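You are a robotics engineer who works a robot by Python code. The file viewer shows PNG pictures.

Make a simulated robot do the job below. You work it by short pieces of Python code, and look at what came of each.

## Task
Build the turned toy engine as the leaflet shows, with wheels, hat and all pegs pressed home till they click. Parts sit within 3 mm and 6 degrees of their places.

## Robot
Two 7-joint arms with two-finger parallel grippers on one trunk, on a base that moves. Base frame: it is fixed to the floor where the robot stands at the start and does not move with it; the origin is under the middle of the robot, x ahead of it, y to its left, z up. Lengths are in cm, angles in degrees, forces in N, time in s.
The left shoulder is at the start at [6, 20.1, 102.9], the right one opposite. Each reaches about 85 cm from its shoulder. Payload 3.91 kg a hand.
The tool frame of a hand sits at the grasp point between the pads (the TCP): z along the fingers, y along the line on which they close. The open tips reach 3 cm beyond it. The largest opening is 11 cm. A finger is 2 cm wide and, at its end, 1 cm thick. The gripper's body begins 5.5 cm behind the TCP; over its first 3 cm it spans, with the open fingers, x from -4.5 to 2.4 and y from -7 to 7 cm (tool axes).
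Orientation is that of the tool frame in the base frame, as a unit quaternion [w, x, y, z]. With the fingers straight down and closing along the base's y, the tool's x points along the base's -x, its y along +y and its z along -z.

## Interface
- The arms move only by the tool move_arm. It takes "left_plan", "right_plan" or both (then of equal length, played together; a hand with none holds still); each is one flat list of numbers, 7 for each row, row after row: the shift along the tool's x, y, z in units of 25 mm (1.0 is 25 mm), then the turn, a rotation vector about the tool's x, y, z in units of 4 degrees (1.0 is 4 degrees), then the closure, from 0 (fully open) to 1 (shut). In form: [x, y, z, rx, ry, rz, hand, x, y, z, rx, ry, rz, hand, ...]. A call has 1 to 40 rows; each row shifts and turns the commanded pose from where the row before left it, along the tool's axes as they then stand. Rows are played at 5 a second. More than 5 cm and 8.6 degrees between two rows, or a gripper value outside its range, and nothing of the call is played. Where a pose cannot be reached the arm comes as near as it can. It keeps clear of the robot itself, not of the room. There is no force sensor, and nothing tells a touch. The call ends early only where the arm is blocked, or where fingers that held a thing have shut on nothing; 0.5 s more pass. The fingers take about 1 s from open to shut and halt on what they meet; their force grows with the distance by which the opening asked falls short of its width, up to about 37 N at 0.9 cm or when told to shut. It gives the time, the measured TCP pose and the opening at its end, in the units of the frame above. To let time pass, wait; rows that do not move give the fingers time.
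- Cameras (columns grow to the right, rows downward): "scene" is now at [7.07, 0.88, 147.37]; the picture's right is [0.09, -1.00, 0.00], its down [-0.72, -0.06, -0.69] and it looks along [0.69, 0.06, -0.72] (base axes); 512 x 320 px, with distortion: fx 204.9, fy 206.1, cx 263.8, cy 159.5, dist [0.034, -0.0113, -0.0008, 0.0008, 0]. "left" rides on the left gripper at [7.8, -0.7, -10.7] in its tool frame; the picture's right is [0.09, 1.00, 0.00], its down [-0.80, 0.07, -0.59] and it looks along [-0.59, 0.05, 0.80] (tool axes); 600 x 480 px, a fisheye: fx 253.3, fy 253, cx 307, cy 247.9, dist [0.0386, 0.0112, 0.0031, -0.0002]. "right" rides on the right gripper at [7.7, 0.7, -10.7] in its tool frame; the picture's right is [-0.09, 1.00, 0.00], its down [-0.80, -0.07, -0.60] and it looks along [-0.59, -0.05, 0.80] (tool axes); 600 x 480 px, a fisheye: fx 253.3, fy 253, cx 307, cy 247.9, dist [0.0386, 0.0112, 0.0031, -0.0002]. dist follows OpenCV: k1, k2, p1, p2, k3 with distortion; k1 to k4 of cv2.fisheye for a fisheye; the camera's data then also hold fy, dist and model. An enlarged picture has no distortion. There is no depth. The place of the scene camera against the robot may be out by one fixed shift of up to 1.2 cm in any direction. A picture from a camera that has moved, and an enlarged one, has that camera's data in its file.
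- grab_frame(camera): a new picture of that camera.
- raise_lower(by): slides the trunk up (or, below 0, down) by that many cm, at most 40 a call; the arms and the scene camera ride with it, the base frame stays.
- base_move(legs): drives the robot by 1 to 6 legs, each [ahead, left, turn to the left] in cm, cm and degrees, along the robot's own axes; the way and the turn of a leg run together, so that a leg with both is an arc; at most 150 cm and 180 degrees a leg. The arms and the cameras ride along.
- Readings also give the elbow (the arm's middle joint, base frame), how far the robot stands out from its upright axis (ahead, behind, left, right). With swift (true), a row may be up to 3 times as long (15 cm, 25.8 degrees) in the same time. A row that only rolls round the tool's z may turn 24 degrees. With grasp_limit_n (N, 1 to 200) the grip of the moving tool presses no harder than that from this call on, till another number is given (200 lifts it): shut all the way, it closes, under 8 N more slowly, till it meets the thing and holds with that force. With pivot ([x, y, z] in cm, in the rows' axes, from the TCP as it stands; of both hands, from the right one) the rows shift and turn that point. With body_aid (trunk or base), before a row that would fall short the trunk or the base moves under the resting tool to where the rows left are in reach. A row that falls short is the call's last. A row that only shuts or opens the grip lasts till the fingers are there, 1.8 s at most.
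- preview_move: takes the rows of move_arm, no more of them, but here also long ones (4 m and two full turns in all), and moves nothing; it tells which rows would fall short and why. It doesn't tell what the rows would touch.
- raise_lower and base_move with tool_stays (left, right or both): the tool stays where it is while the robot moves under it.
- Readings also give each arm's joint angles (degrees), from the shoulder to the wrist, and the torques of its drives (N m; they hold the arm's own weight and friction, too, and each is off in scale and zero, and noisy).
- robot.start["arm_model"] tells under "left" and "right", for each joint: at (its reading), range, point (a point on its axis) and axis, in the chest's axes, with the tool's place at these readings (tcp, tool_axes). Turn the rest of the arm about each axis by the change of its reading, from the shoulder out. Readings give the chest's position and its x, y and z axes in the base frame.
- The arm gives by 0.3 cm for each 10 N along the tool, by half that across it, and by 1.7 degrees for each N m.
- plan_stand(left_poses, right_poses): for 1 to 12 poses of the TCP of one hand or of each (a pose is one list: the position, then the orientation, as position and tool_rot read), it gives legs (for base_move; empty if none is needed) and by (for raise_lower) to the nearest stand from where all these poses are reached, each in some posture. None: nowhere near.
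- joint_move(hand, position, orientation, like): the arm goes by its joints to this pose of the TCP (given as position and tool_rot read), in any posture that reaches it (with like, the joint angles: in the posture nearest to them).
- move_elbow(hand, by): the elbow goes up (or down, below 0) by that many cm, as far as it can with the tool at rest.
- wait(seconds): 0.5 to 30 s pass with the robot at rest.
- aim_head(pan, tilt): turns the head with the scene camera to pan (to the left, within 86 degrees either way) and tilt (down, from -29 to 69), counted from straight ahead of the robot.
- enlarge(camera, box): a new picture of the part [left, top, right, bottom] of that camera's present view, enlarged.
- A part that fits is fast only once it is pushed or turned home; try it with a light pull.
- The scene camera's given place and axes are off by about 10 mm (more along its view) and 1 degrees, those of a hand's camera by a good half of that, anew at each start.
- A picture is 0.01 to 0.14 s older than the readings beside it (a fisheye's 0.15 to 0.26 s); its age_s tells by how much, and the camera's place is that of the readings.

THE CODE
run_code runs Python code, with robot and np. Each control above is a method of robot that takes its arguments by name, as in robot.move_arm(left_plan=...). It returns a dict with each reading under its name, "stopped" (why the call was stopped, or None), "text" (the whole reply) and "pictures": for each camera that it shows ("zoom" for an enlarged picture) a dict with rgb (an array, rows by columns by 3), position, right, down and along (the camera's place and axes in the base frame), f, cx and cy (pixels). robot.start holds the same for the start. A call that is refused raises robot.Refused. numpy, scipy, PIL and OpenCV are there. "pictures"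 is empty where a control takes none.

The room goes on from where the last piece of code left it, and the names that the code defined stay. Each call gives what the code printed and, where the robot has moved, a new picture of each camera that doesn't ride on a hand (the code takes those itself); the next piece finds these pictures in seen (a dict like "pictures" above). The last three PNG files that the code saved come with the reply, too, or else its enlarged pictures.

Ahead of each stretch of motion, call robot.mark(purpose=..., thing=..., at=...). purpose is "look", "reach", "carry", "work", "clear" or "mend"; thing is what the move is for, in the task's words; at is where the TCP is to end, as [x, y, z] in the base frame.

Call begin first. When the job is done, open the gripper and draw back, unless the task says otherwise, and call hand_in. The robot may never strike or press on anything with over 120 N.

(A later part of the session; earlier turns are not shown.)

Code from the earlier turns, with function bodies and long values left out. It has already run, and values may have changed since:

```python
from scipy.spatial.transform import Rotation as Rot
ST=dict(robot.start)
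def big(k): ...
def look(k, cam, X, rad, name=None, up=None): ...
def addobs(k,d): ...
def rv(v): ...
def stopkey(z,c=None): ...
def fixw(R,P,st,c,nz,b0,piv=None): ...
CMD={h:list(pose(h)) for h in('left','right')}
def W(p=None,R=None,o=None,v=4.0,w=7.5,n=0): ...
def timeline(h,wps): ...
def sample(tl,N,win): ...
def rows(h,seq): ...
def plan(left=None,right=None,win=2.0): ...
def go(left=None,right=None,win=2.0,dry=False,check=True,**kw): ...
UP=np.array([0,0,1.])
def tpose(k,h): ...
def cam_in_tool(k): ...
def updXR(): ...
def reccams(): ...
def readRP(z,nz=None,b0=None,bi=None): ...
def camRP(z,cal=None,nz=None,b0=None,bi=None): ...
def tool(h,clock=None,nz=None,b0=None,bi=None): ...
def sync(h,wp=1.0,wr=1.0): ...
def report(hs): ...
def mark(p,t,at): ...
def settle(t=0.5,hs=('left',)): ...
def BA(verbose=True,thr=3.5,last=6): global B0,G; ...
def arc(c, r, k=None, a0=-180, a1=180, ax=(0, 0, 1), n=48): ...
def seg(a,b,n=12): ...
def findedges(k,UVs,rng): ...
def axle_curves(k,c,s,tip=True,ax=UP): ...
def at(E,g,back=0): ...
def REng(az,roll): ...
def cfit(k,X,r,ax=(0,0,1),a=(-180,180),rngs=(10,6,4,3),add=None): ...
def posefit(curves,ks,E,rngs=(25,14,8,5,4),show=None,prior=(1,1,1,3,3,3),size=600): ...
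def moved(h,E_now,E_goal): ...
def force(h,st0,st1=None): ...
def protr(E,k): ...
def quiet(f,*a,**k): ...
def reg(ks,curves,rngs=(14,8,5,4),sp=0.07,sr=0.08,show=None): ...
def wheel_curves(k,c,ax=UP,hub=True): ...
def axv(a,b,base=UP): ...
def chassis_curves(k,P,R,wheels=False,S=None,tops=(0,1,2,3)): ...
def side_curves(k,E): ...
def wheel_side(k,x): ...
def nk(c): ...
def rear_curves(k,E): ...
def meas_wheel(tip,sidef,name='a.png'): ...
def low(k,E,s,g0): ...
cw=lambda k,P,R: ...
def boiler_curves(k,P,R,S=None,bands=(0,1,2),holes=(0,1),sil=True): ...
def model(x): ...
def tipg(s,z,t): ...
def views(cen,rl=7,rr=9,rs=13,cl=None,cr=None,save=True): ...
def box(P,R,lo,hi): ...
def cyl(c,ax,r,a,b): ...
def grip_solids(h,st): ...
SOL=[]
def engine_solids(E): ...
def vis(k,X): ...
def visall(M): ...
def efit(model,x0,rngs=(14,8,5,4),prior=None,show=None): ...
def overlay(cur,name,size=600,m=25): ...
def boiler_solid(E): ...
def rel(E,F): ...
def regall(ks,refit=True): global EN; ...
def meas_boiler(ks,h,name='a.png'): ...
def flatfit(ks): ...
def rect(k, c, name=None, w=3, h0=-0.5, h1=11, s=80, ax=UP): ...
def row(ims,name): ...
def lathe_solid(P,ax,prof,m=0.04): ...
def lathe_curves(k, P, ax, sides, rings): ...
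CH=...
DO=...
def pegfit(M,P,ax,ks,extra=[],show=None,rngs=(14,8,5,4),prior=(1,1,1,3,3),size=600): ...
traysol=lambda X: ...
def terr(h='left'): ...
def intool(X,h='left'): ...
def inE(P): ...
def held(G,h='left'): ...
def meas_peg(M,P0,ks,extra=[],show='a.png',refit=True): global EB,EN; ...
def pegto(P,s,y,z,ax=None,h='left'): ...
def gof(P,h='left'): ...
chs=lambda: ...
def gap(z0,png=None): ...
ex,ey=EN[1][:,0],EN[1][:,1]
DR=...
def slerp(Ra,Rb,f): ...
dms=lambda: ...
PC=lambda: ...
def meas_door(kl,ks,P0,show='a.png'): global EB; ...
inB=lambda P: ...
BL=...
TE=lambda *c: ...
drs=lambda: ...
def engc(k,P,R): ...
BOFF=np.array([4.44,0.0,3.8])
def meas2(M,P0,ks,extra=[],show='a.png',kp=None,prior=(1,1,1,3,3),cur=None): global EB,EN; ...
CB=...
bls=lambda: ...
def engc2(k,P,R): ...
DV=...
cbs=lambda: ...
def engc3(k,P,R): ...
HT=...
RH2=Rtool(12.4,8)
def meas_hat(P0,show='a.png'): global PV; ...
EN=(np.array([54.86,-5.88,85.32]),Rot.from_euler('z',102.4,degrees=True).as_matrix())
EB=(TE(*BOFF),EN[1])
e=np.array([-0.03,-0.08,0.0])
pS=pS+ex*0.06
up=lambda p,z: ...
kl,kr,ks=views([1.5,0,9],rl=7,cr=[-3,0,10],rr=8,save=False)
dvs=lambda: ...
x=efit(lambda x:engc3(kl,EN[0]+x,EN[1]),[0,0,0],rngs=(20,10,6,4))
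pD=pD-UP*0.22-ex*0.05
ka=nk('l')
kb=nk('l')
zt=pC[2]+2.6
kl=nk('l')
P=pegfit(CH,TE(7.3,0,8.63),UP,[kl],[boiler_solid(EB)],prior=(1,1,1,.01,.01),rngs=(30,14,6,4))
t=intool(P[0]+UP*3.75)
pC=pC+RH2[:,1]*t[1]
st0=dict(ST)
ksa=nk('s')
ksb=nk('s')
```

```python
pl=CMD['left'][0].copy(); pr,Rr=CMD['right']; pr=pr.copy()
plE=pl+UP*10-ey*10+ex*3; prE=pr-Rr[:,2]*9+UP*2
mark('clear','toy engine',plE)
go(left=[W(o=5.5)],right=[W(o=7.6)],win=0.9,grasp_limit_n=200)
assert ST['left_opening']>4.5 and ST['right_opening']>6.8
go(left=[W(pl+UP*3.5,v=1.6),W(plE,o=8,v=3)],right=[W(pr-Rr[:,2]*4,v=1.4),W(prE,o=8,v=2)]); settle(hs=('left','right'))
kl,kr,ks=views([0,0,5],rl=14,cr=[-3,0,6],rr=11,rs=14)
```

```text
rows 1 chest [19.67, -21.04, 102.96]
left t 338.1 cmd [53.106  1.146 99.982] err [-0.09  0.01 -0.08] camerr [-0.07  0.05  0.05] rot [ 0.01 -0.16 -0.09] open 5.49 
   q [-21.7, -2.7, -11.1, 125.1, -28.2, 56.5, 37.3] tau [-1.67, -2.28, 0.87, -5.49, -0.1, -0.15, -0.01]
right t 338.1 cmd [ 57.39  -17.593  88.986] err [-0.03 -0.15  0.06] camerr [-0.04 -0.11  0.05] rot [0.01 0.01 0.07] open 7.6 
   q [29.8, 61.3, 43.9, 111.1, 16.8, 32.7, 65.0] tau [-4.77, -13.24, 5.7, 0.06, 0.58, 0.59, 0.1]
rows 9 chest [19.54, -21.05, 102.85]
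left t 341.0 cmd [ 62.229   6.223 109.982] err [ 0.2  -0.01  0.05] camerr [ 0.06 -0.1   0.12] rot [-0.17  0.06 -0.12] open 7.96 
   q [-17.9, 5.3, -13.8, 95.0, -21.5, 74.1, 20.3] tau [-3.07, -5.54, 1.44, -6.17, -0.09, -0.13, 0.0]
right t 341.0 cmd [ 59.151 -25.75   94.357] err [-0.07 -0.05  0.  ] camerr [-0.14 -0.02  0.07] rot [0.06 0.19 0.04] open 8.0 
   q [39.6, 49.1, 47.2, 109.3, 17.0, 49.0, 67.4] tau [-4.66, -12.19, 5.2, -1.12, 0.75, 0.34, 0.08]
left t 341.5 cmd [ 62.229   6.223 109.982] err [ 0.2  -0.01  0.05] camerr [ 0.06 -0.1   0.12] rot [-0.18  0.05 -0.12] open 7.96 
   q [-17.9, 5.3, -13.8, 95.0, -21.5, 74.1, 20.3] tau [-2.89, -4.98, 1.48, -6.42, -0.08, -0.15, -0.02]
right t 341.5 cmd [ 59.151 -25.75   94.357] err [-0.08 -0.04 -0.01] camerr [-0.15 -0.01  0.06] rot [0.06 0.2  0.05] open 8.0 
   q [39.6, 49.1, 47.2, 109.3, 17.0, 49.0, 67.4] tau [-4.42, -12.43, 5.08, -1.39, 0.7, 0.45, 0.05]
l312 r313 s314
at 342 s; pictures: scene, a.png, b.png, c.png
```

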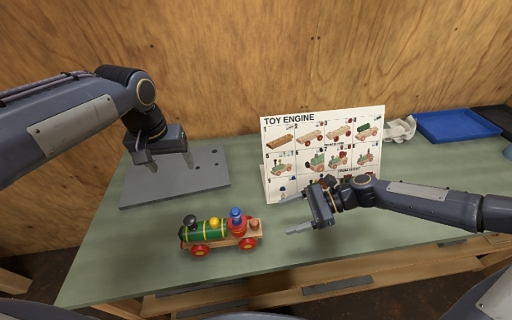

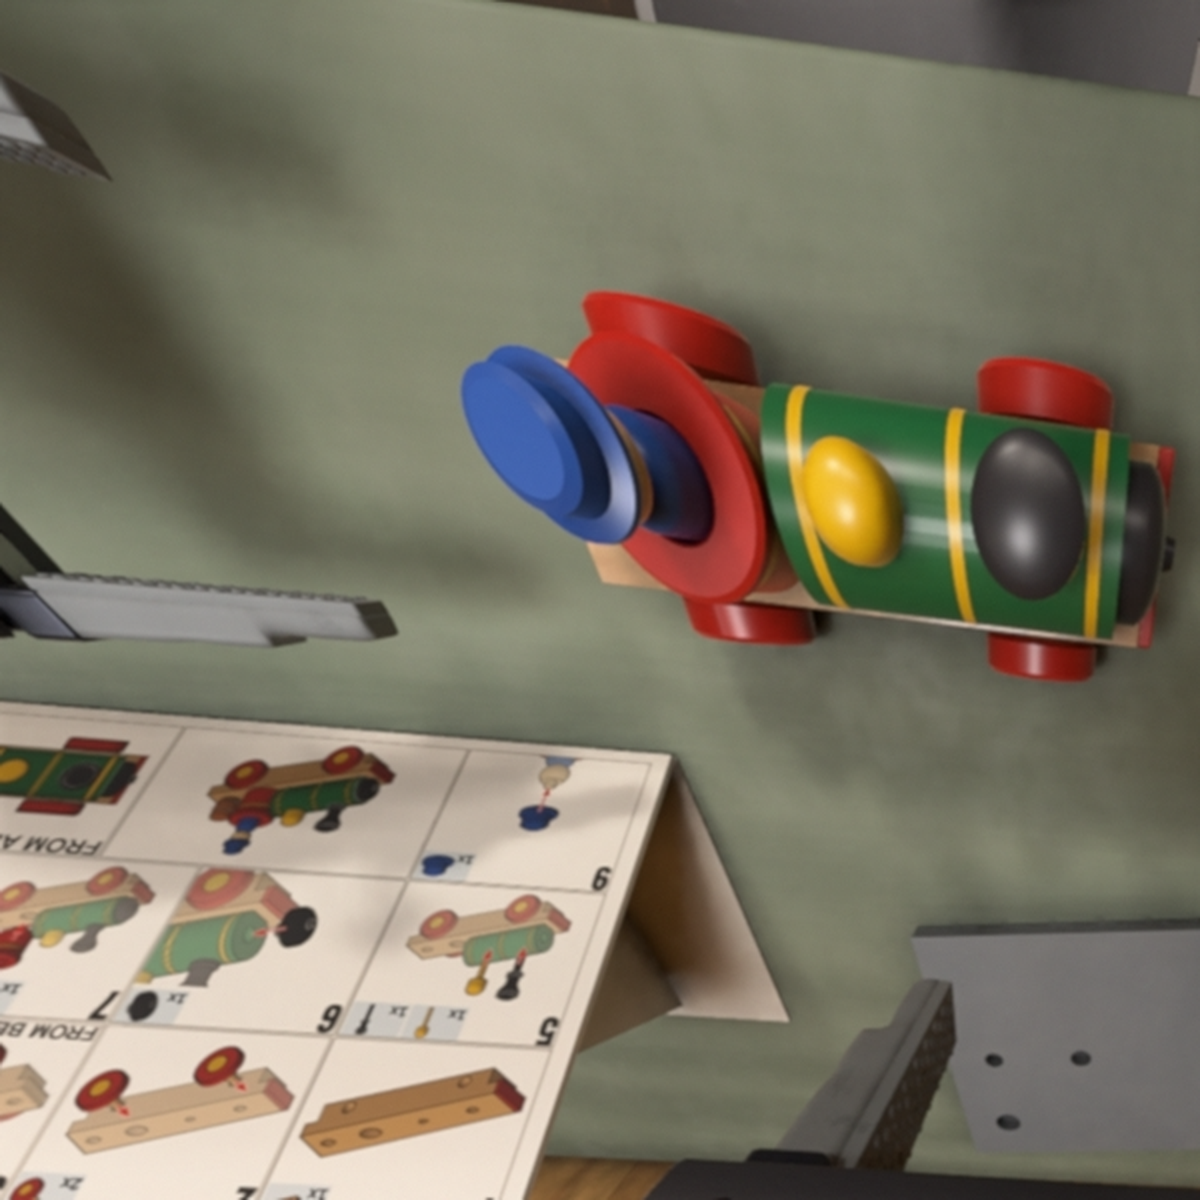

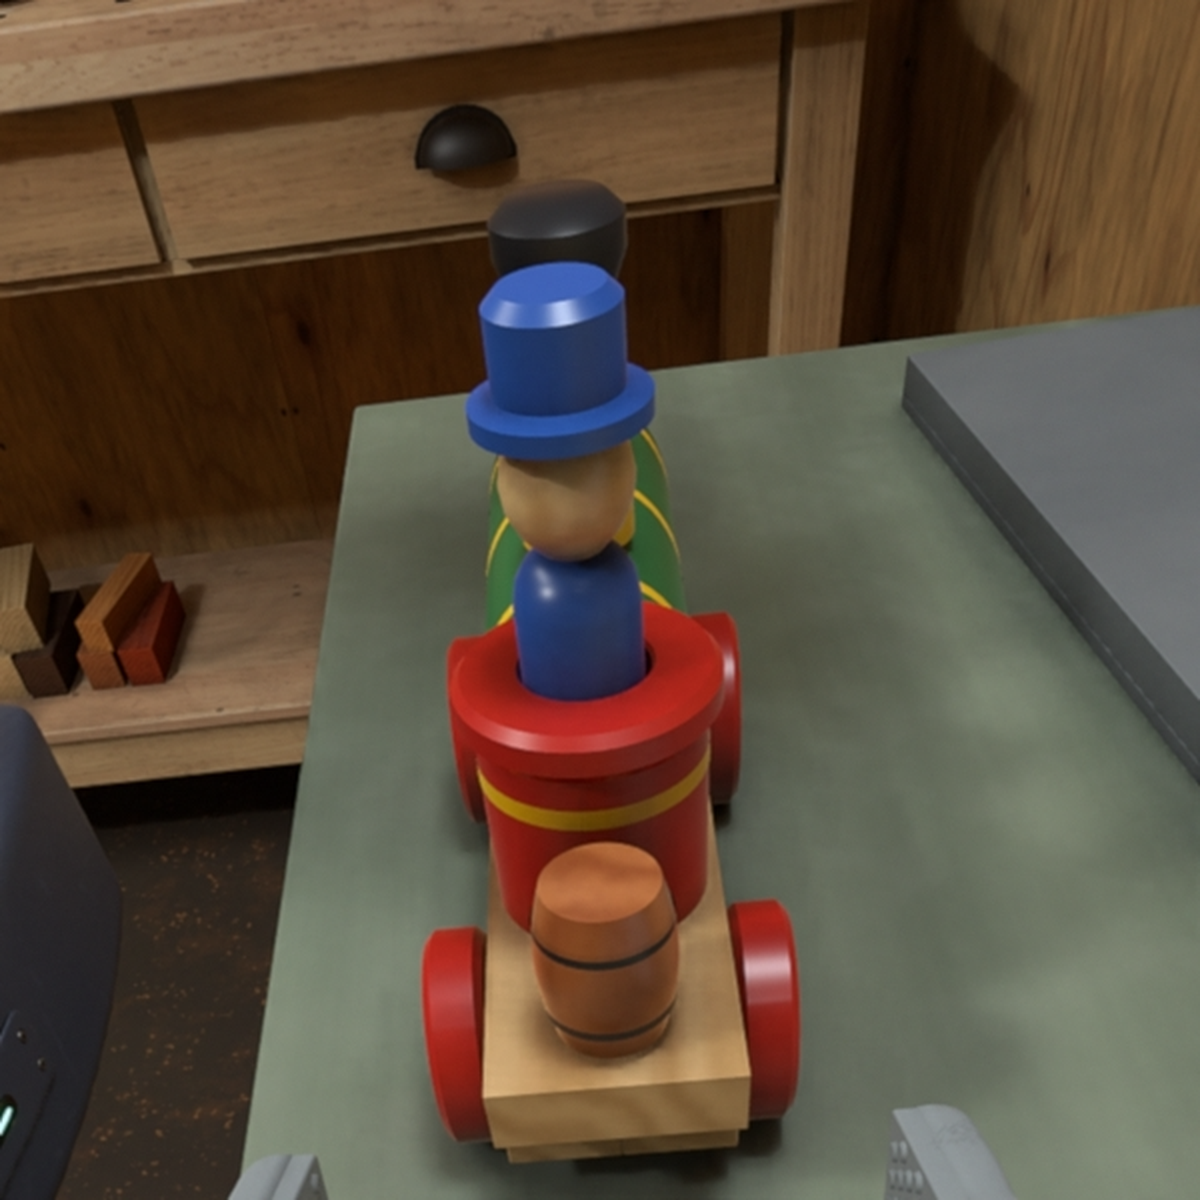

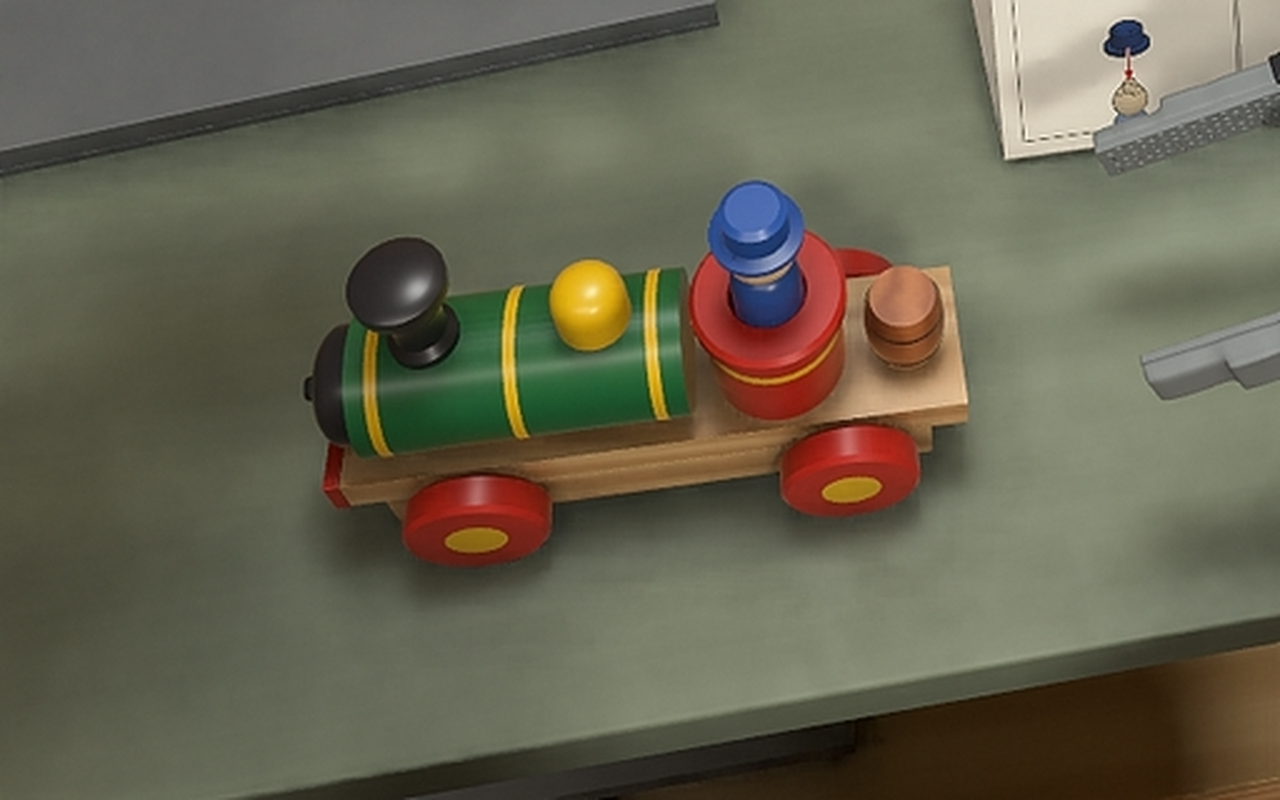

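```python
ks_=[kl,kr,ks]
parts={'chimney':(CH,[7.3,0,8.62],2),'dome':(DO,[1.5,0,8.62],2),'cab':(CB,[-4.6,0,3.8],2),'barrel':(BL,[-9.4,0,3.8],2),'hat':(HT,[-4.6,0,12.8],2),'door':(DR,[10.02,0,6.0],0)}
def sols(skip=None): return engine_solids(EN)+[boiler_solid(EB),lathe_solid(TE(-4.62,0,6.6),UP,DV['prof'],-0.05)]+[lathe_solid(TE(*c),EN[1][:,a],M['prof'],0.03 if skip is None else -0.05) for n,(M,c,a) in parts.items() if n!=skip]
SOL[:]=sols(); EN=posefit(engc3,ks_,EN,rngs=(20,10,6,4)); EB=(TE(*BOFF),EN[1]); SOL[:]=sols(); print(EN)
for k in ks_: quiet(reg,k,lambda k:engc3(k,*EN),rngs=(12,8,5,4))
print('boiler',*rel(EN,quiet(posefit,lambda k,P,R:boiler_curves(k,P,R,holes=()),ks_,EB,rngs=(8,5,4),prior=(1,1,1,1,.01,1))))
for n,(M,c,a) in parts.items():
    P=quiet(pegfit,M,TE(*c),EN[1][:,a],ks_,sols(n),rngs=(10,6,4)); o,ax=inE(P); print(n,'off',o-c,'lean %.1f'%np.degrees(np.arccos(min(1,ax[a]))))
SOL[:]=sols()[:2]+sols()[6:]
cur=[]
for s in(6.8,-6.8):
    r=[]
    for sg in(1,-1):
        m=lambda x:[(k,arc(TE(s,sg*x[0],1.2),x[1],None,-180,180,ax=EN[1][:,1],n=72)) for k in(kl,kr)]
        def m(x):
            t=np.radians(np.linspace(-70,70,24)); return [(k,EN[0]+np.stack([s+2.36*np.sin(t+d),np.full(24,sg*x[0]),1.2+2.36*np.cos(t+d)],1)@EN[1].T) for k,d in((kl,0.3),(kr,-0.8))]
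        x=quiet(efit,m,[4.4],rngs=(14,8,4)); r.append(x[0]); cur+=m(x)
    print('wheel outer faces',s,np.round(r,2),'track %.2f'%sum(r))
overlay(cur,'a.png',800)
k=nk('l'); look(k,'left',TE(6.8,0,2),6,'b.png'); k=nk('r'); look(k,'right',TE(-6.8,0,2),6,'c.png');
```

```text
fit [-0.014  0.006  0.058  0.013 -0.357 -0.115] sd [0.005 0.005 0.005 0.035 0.047 0.021] n 1501 / 2538 med 0.98 inl 0.79
(array([54.846, -5.874, 85.378]), array([[-0.213, -0.977, -0.006],
       [ 0.977, -0.213, -0.   ],
       [-0.001, -0.006,  1.   ]]))
boiler [4.437 0.019 3.792] [0.003 0.012 0.017]
chimney off [-0.012  0.02   0.016] lean 0.9
dome off [-0.024 -0.054 -0.01 ] lean 1.6
cab off [-0.001  0.022  0.002] lean 0.5
barrel off [ 0.031 -0.029  0.011] lean 0.8
hat off [-0.039  0.02  -0.023] lean 0.5
door off [ 0.036 -0.022 -0.085] lean 0.4
wheel outer faces 6.8 [4.27 4.31] track 8.58
wheel outer faces -6.8 [4.36 4.23] track 8.59
at 342 s; pictures: a.png, b.png, c.png
```

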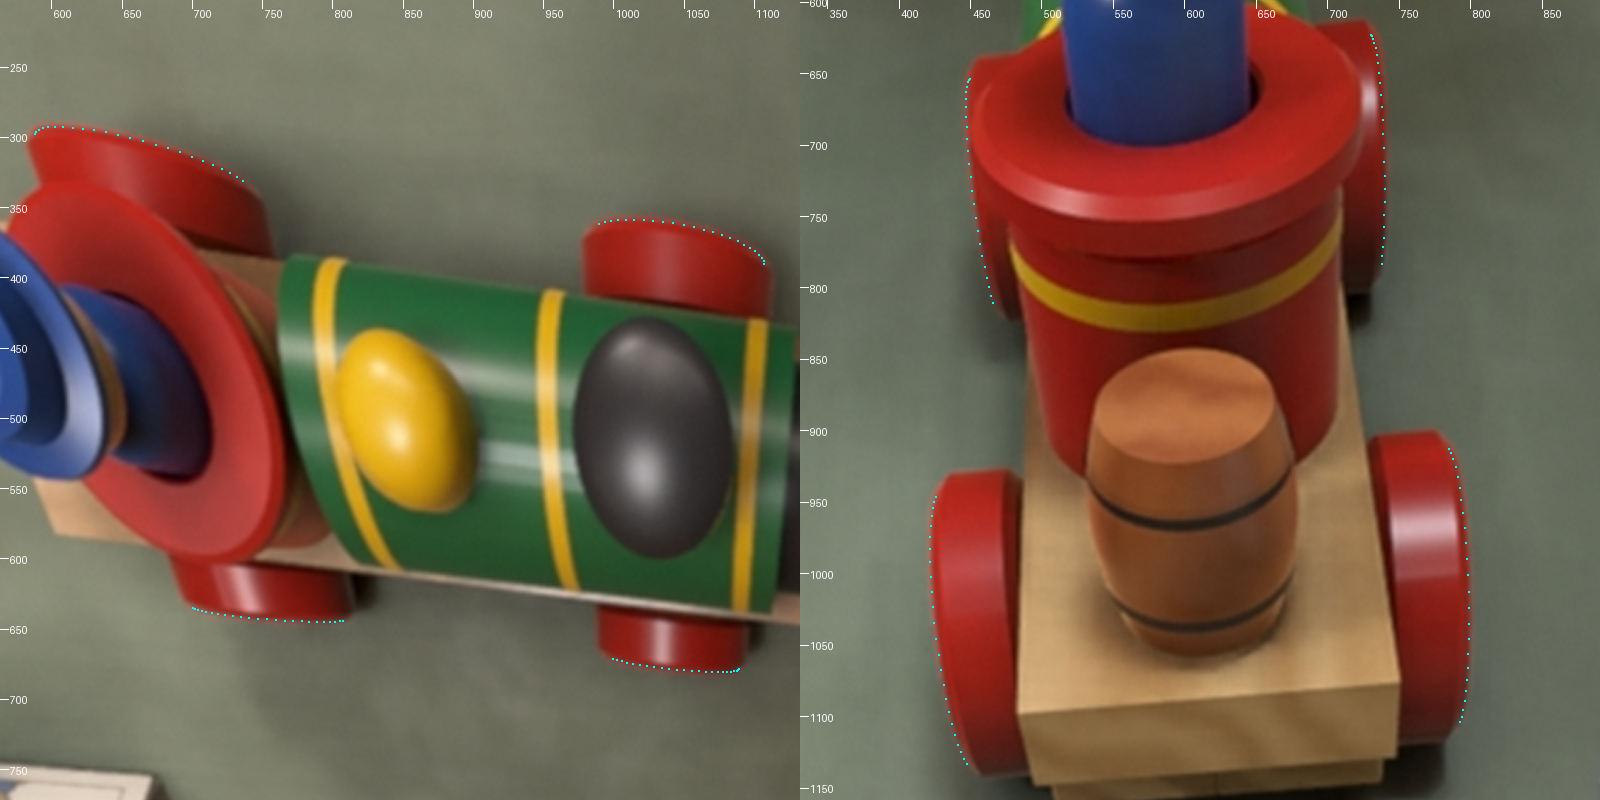

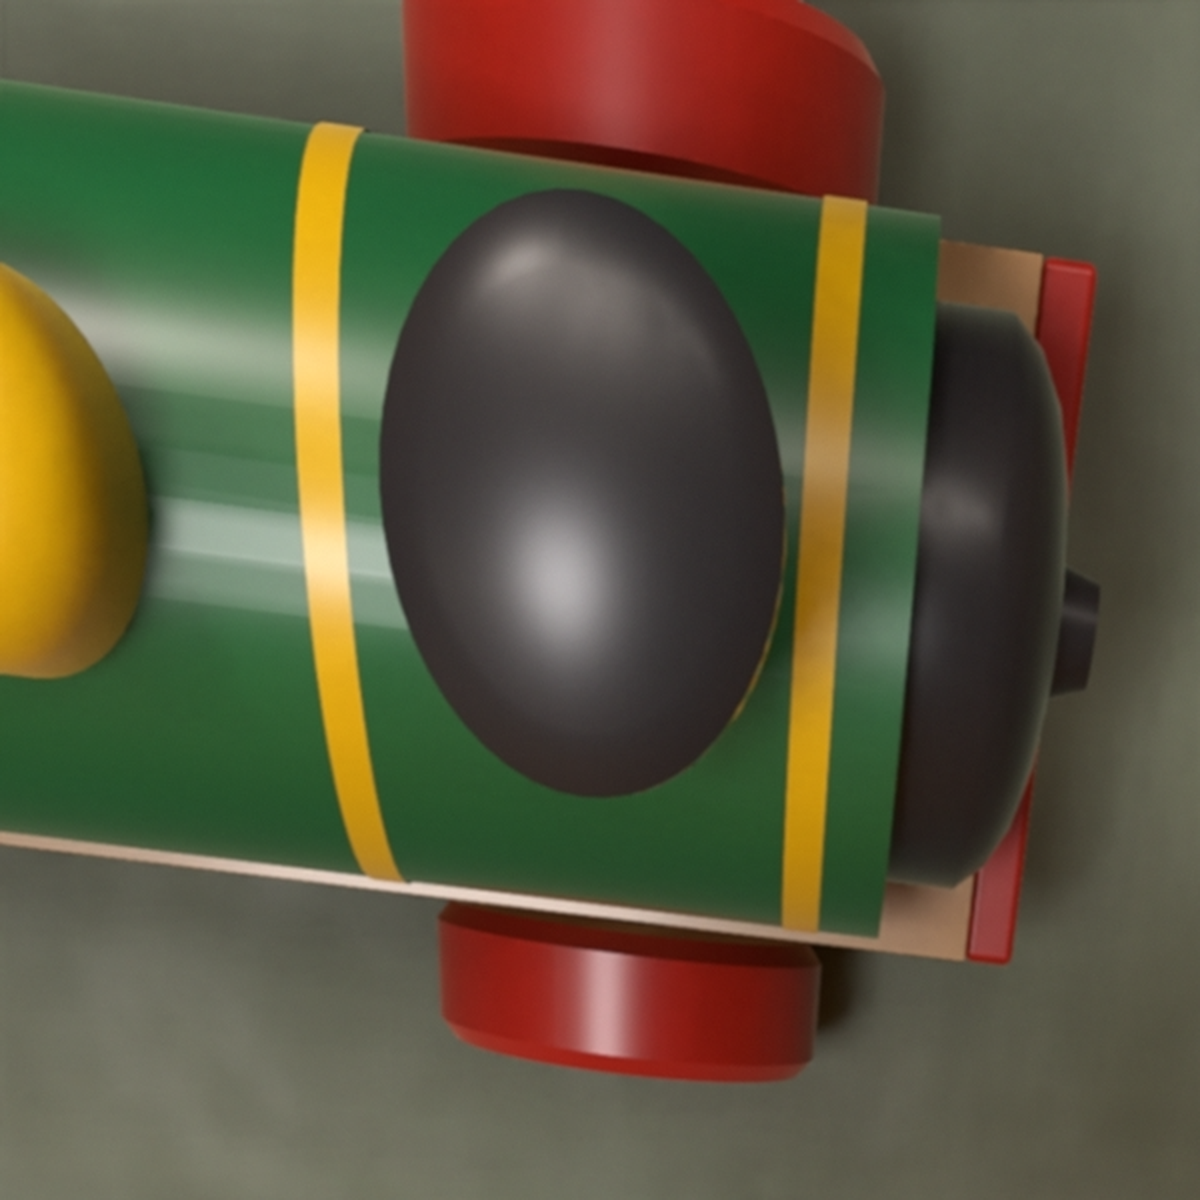

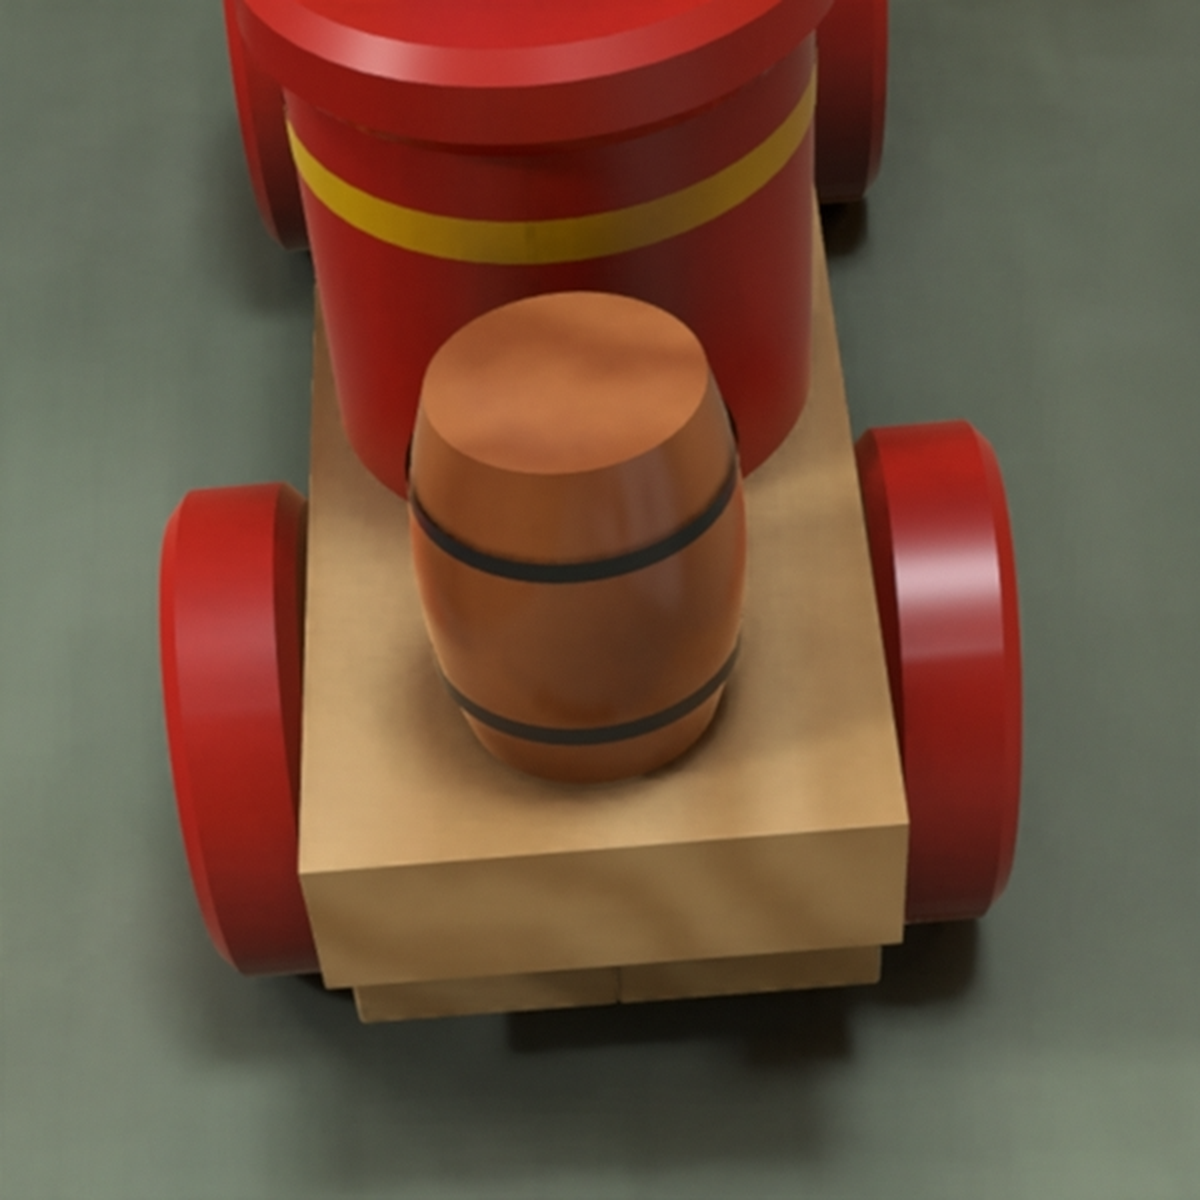

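Request:
hand_in()

```text
Handed in.
```

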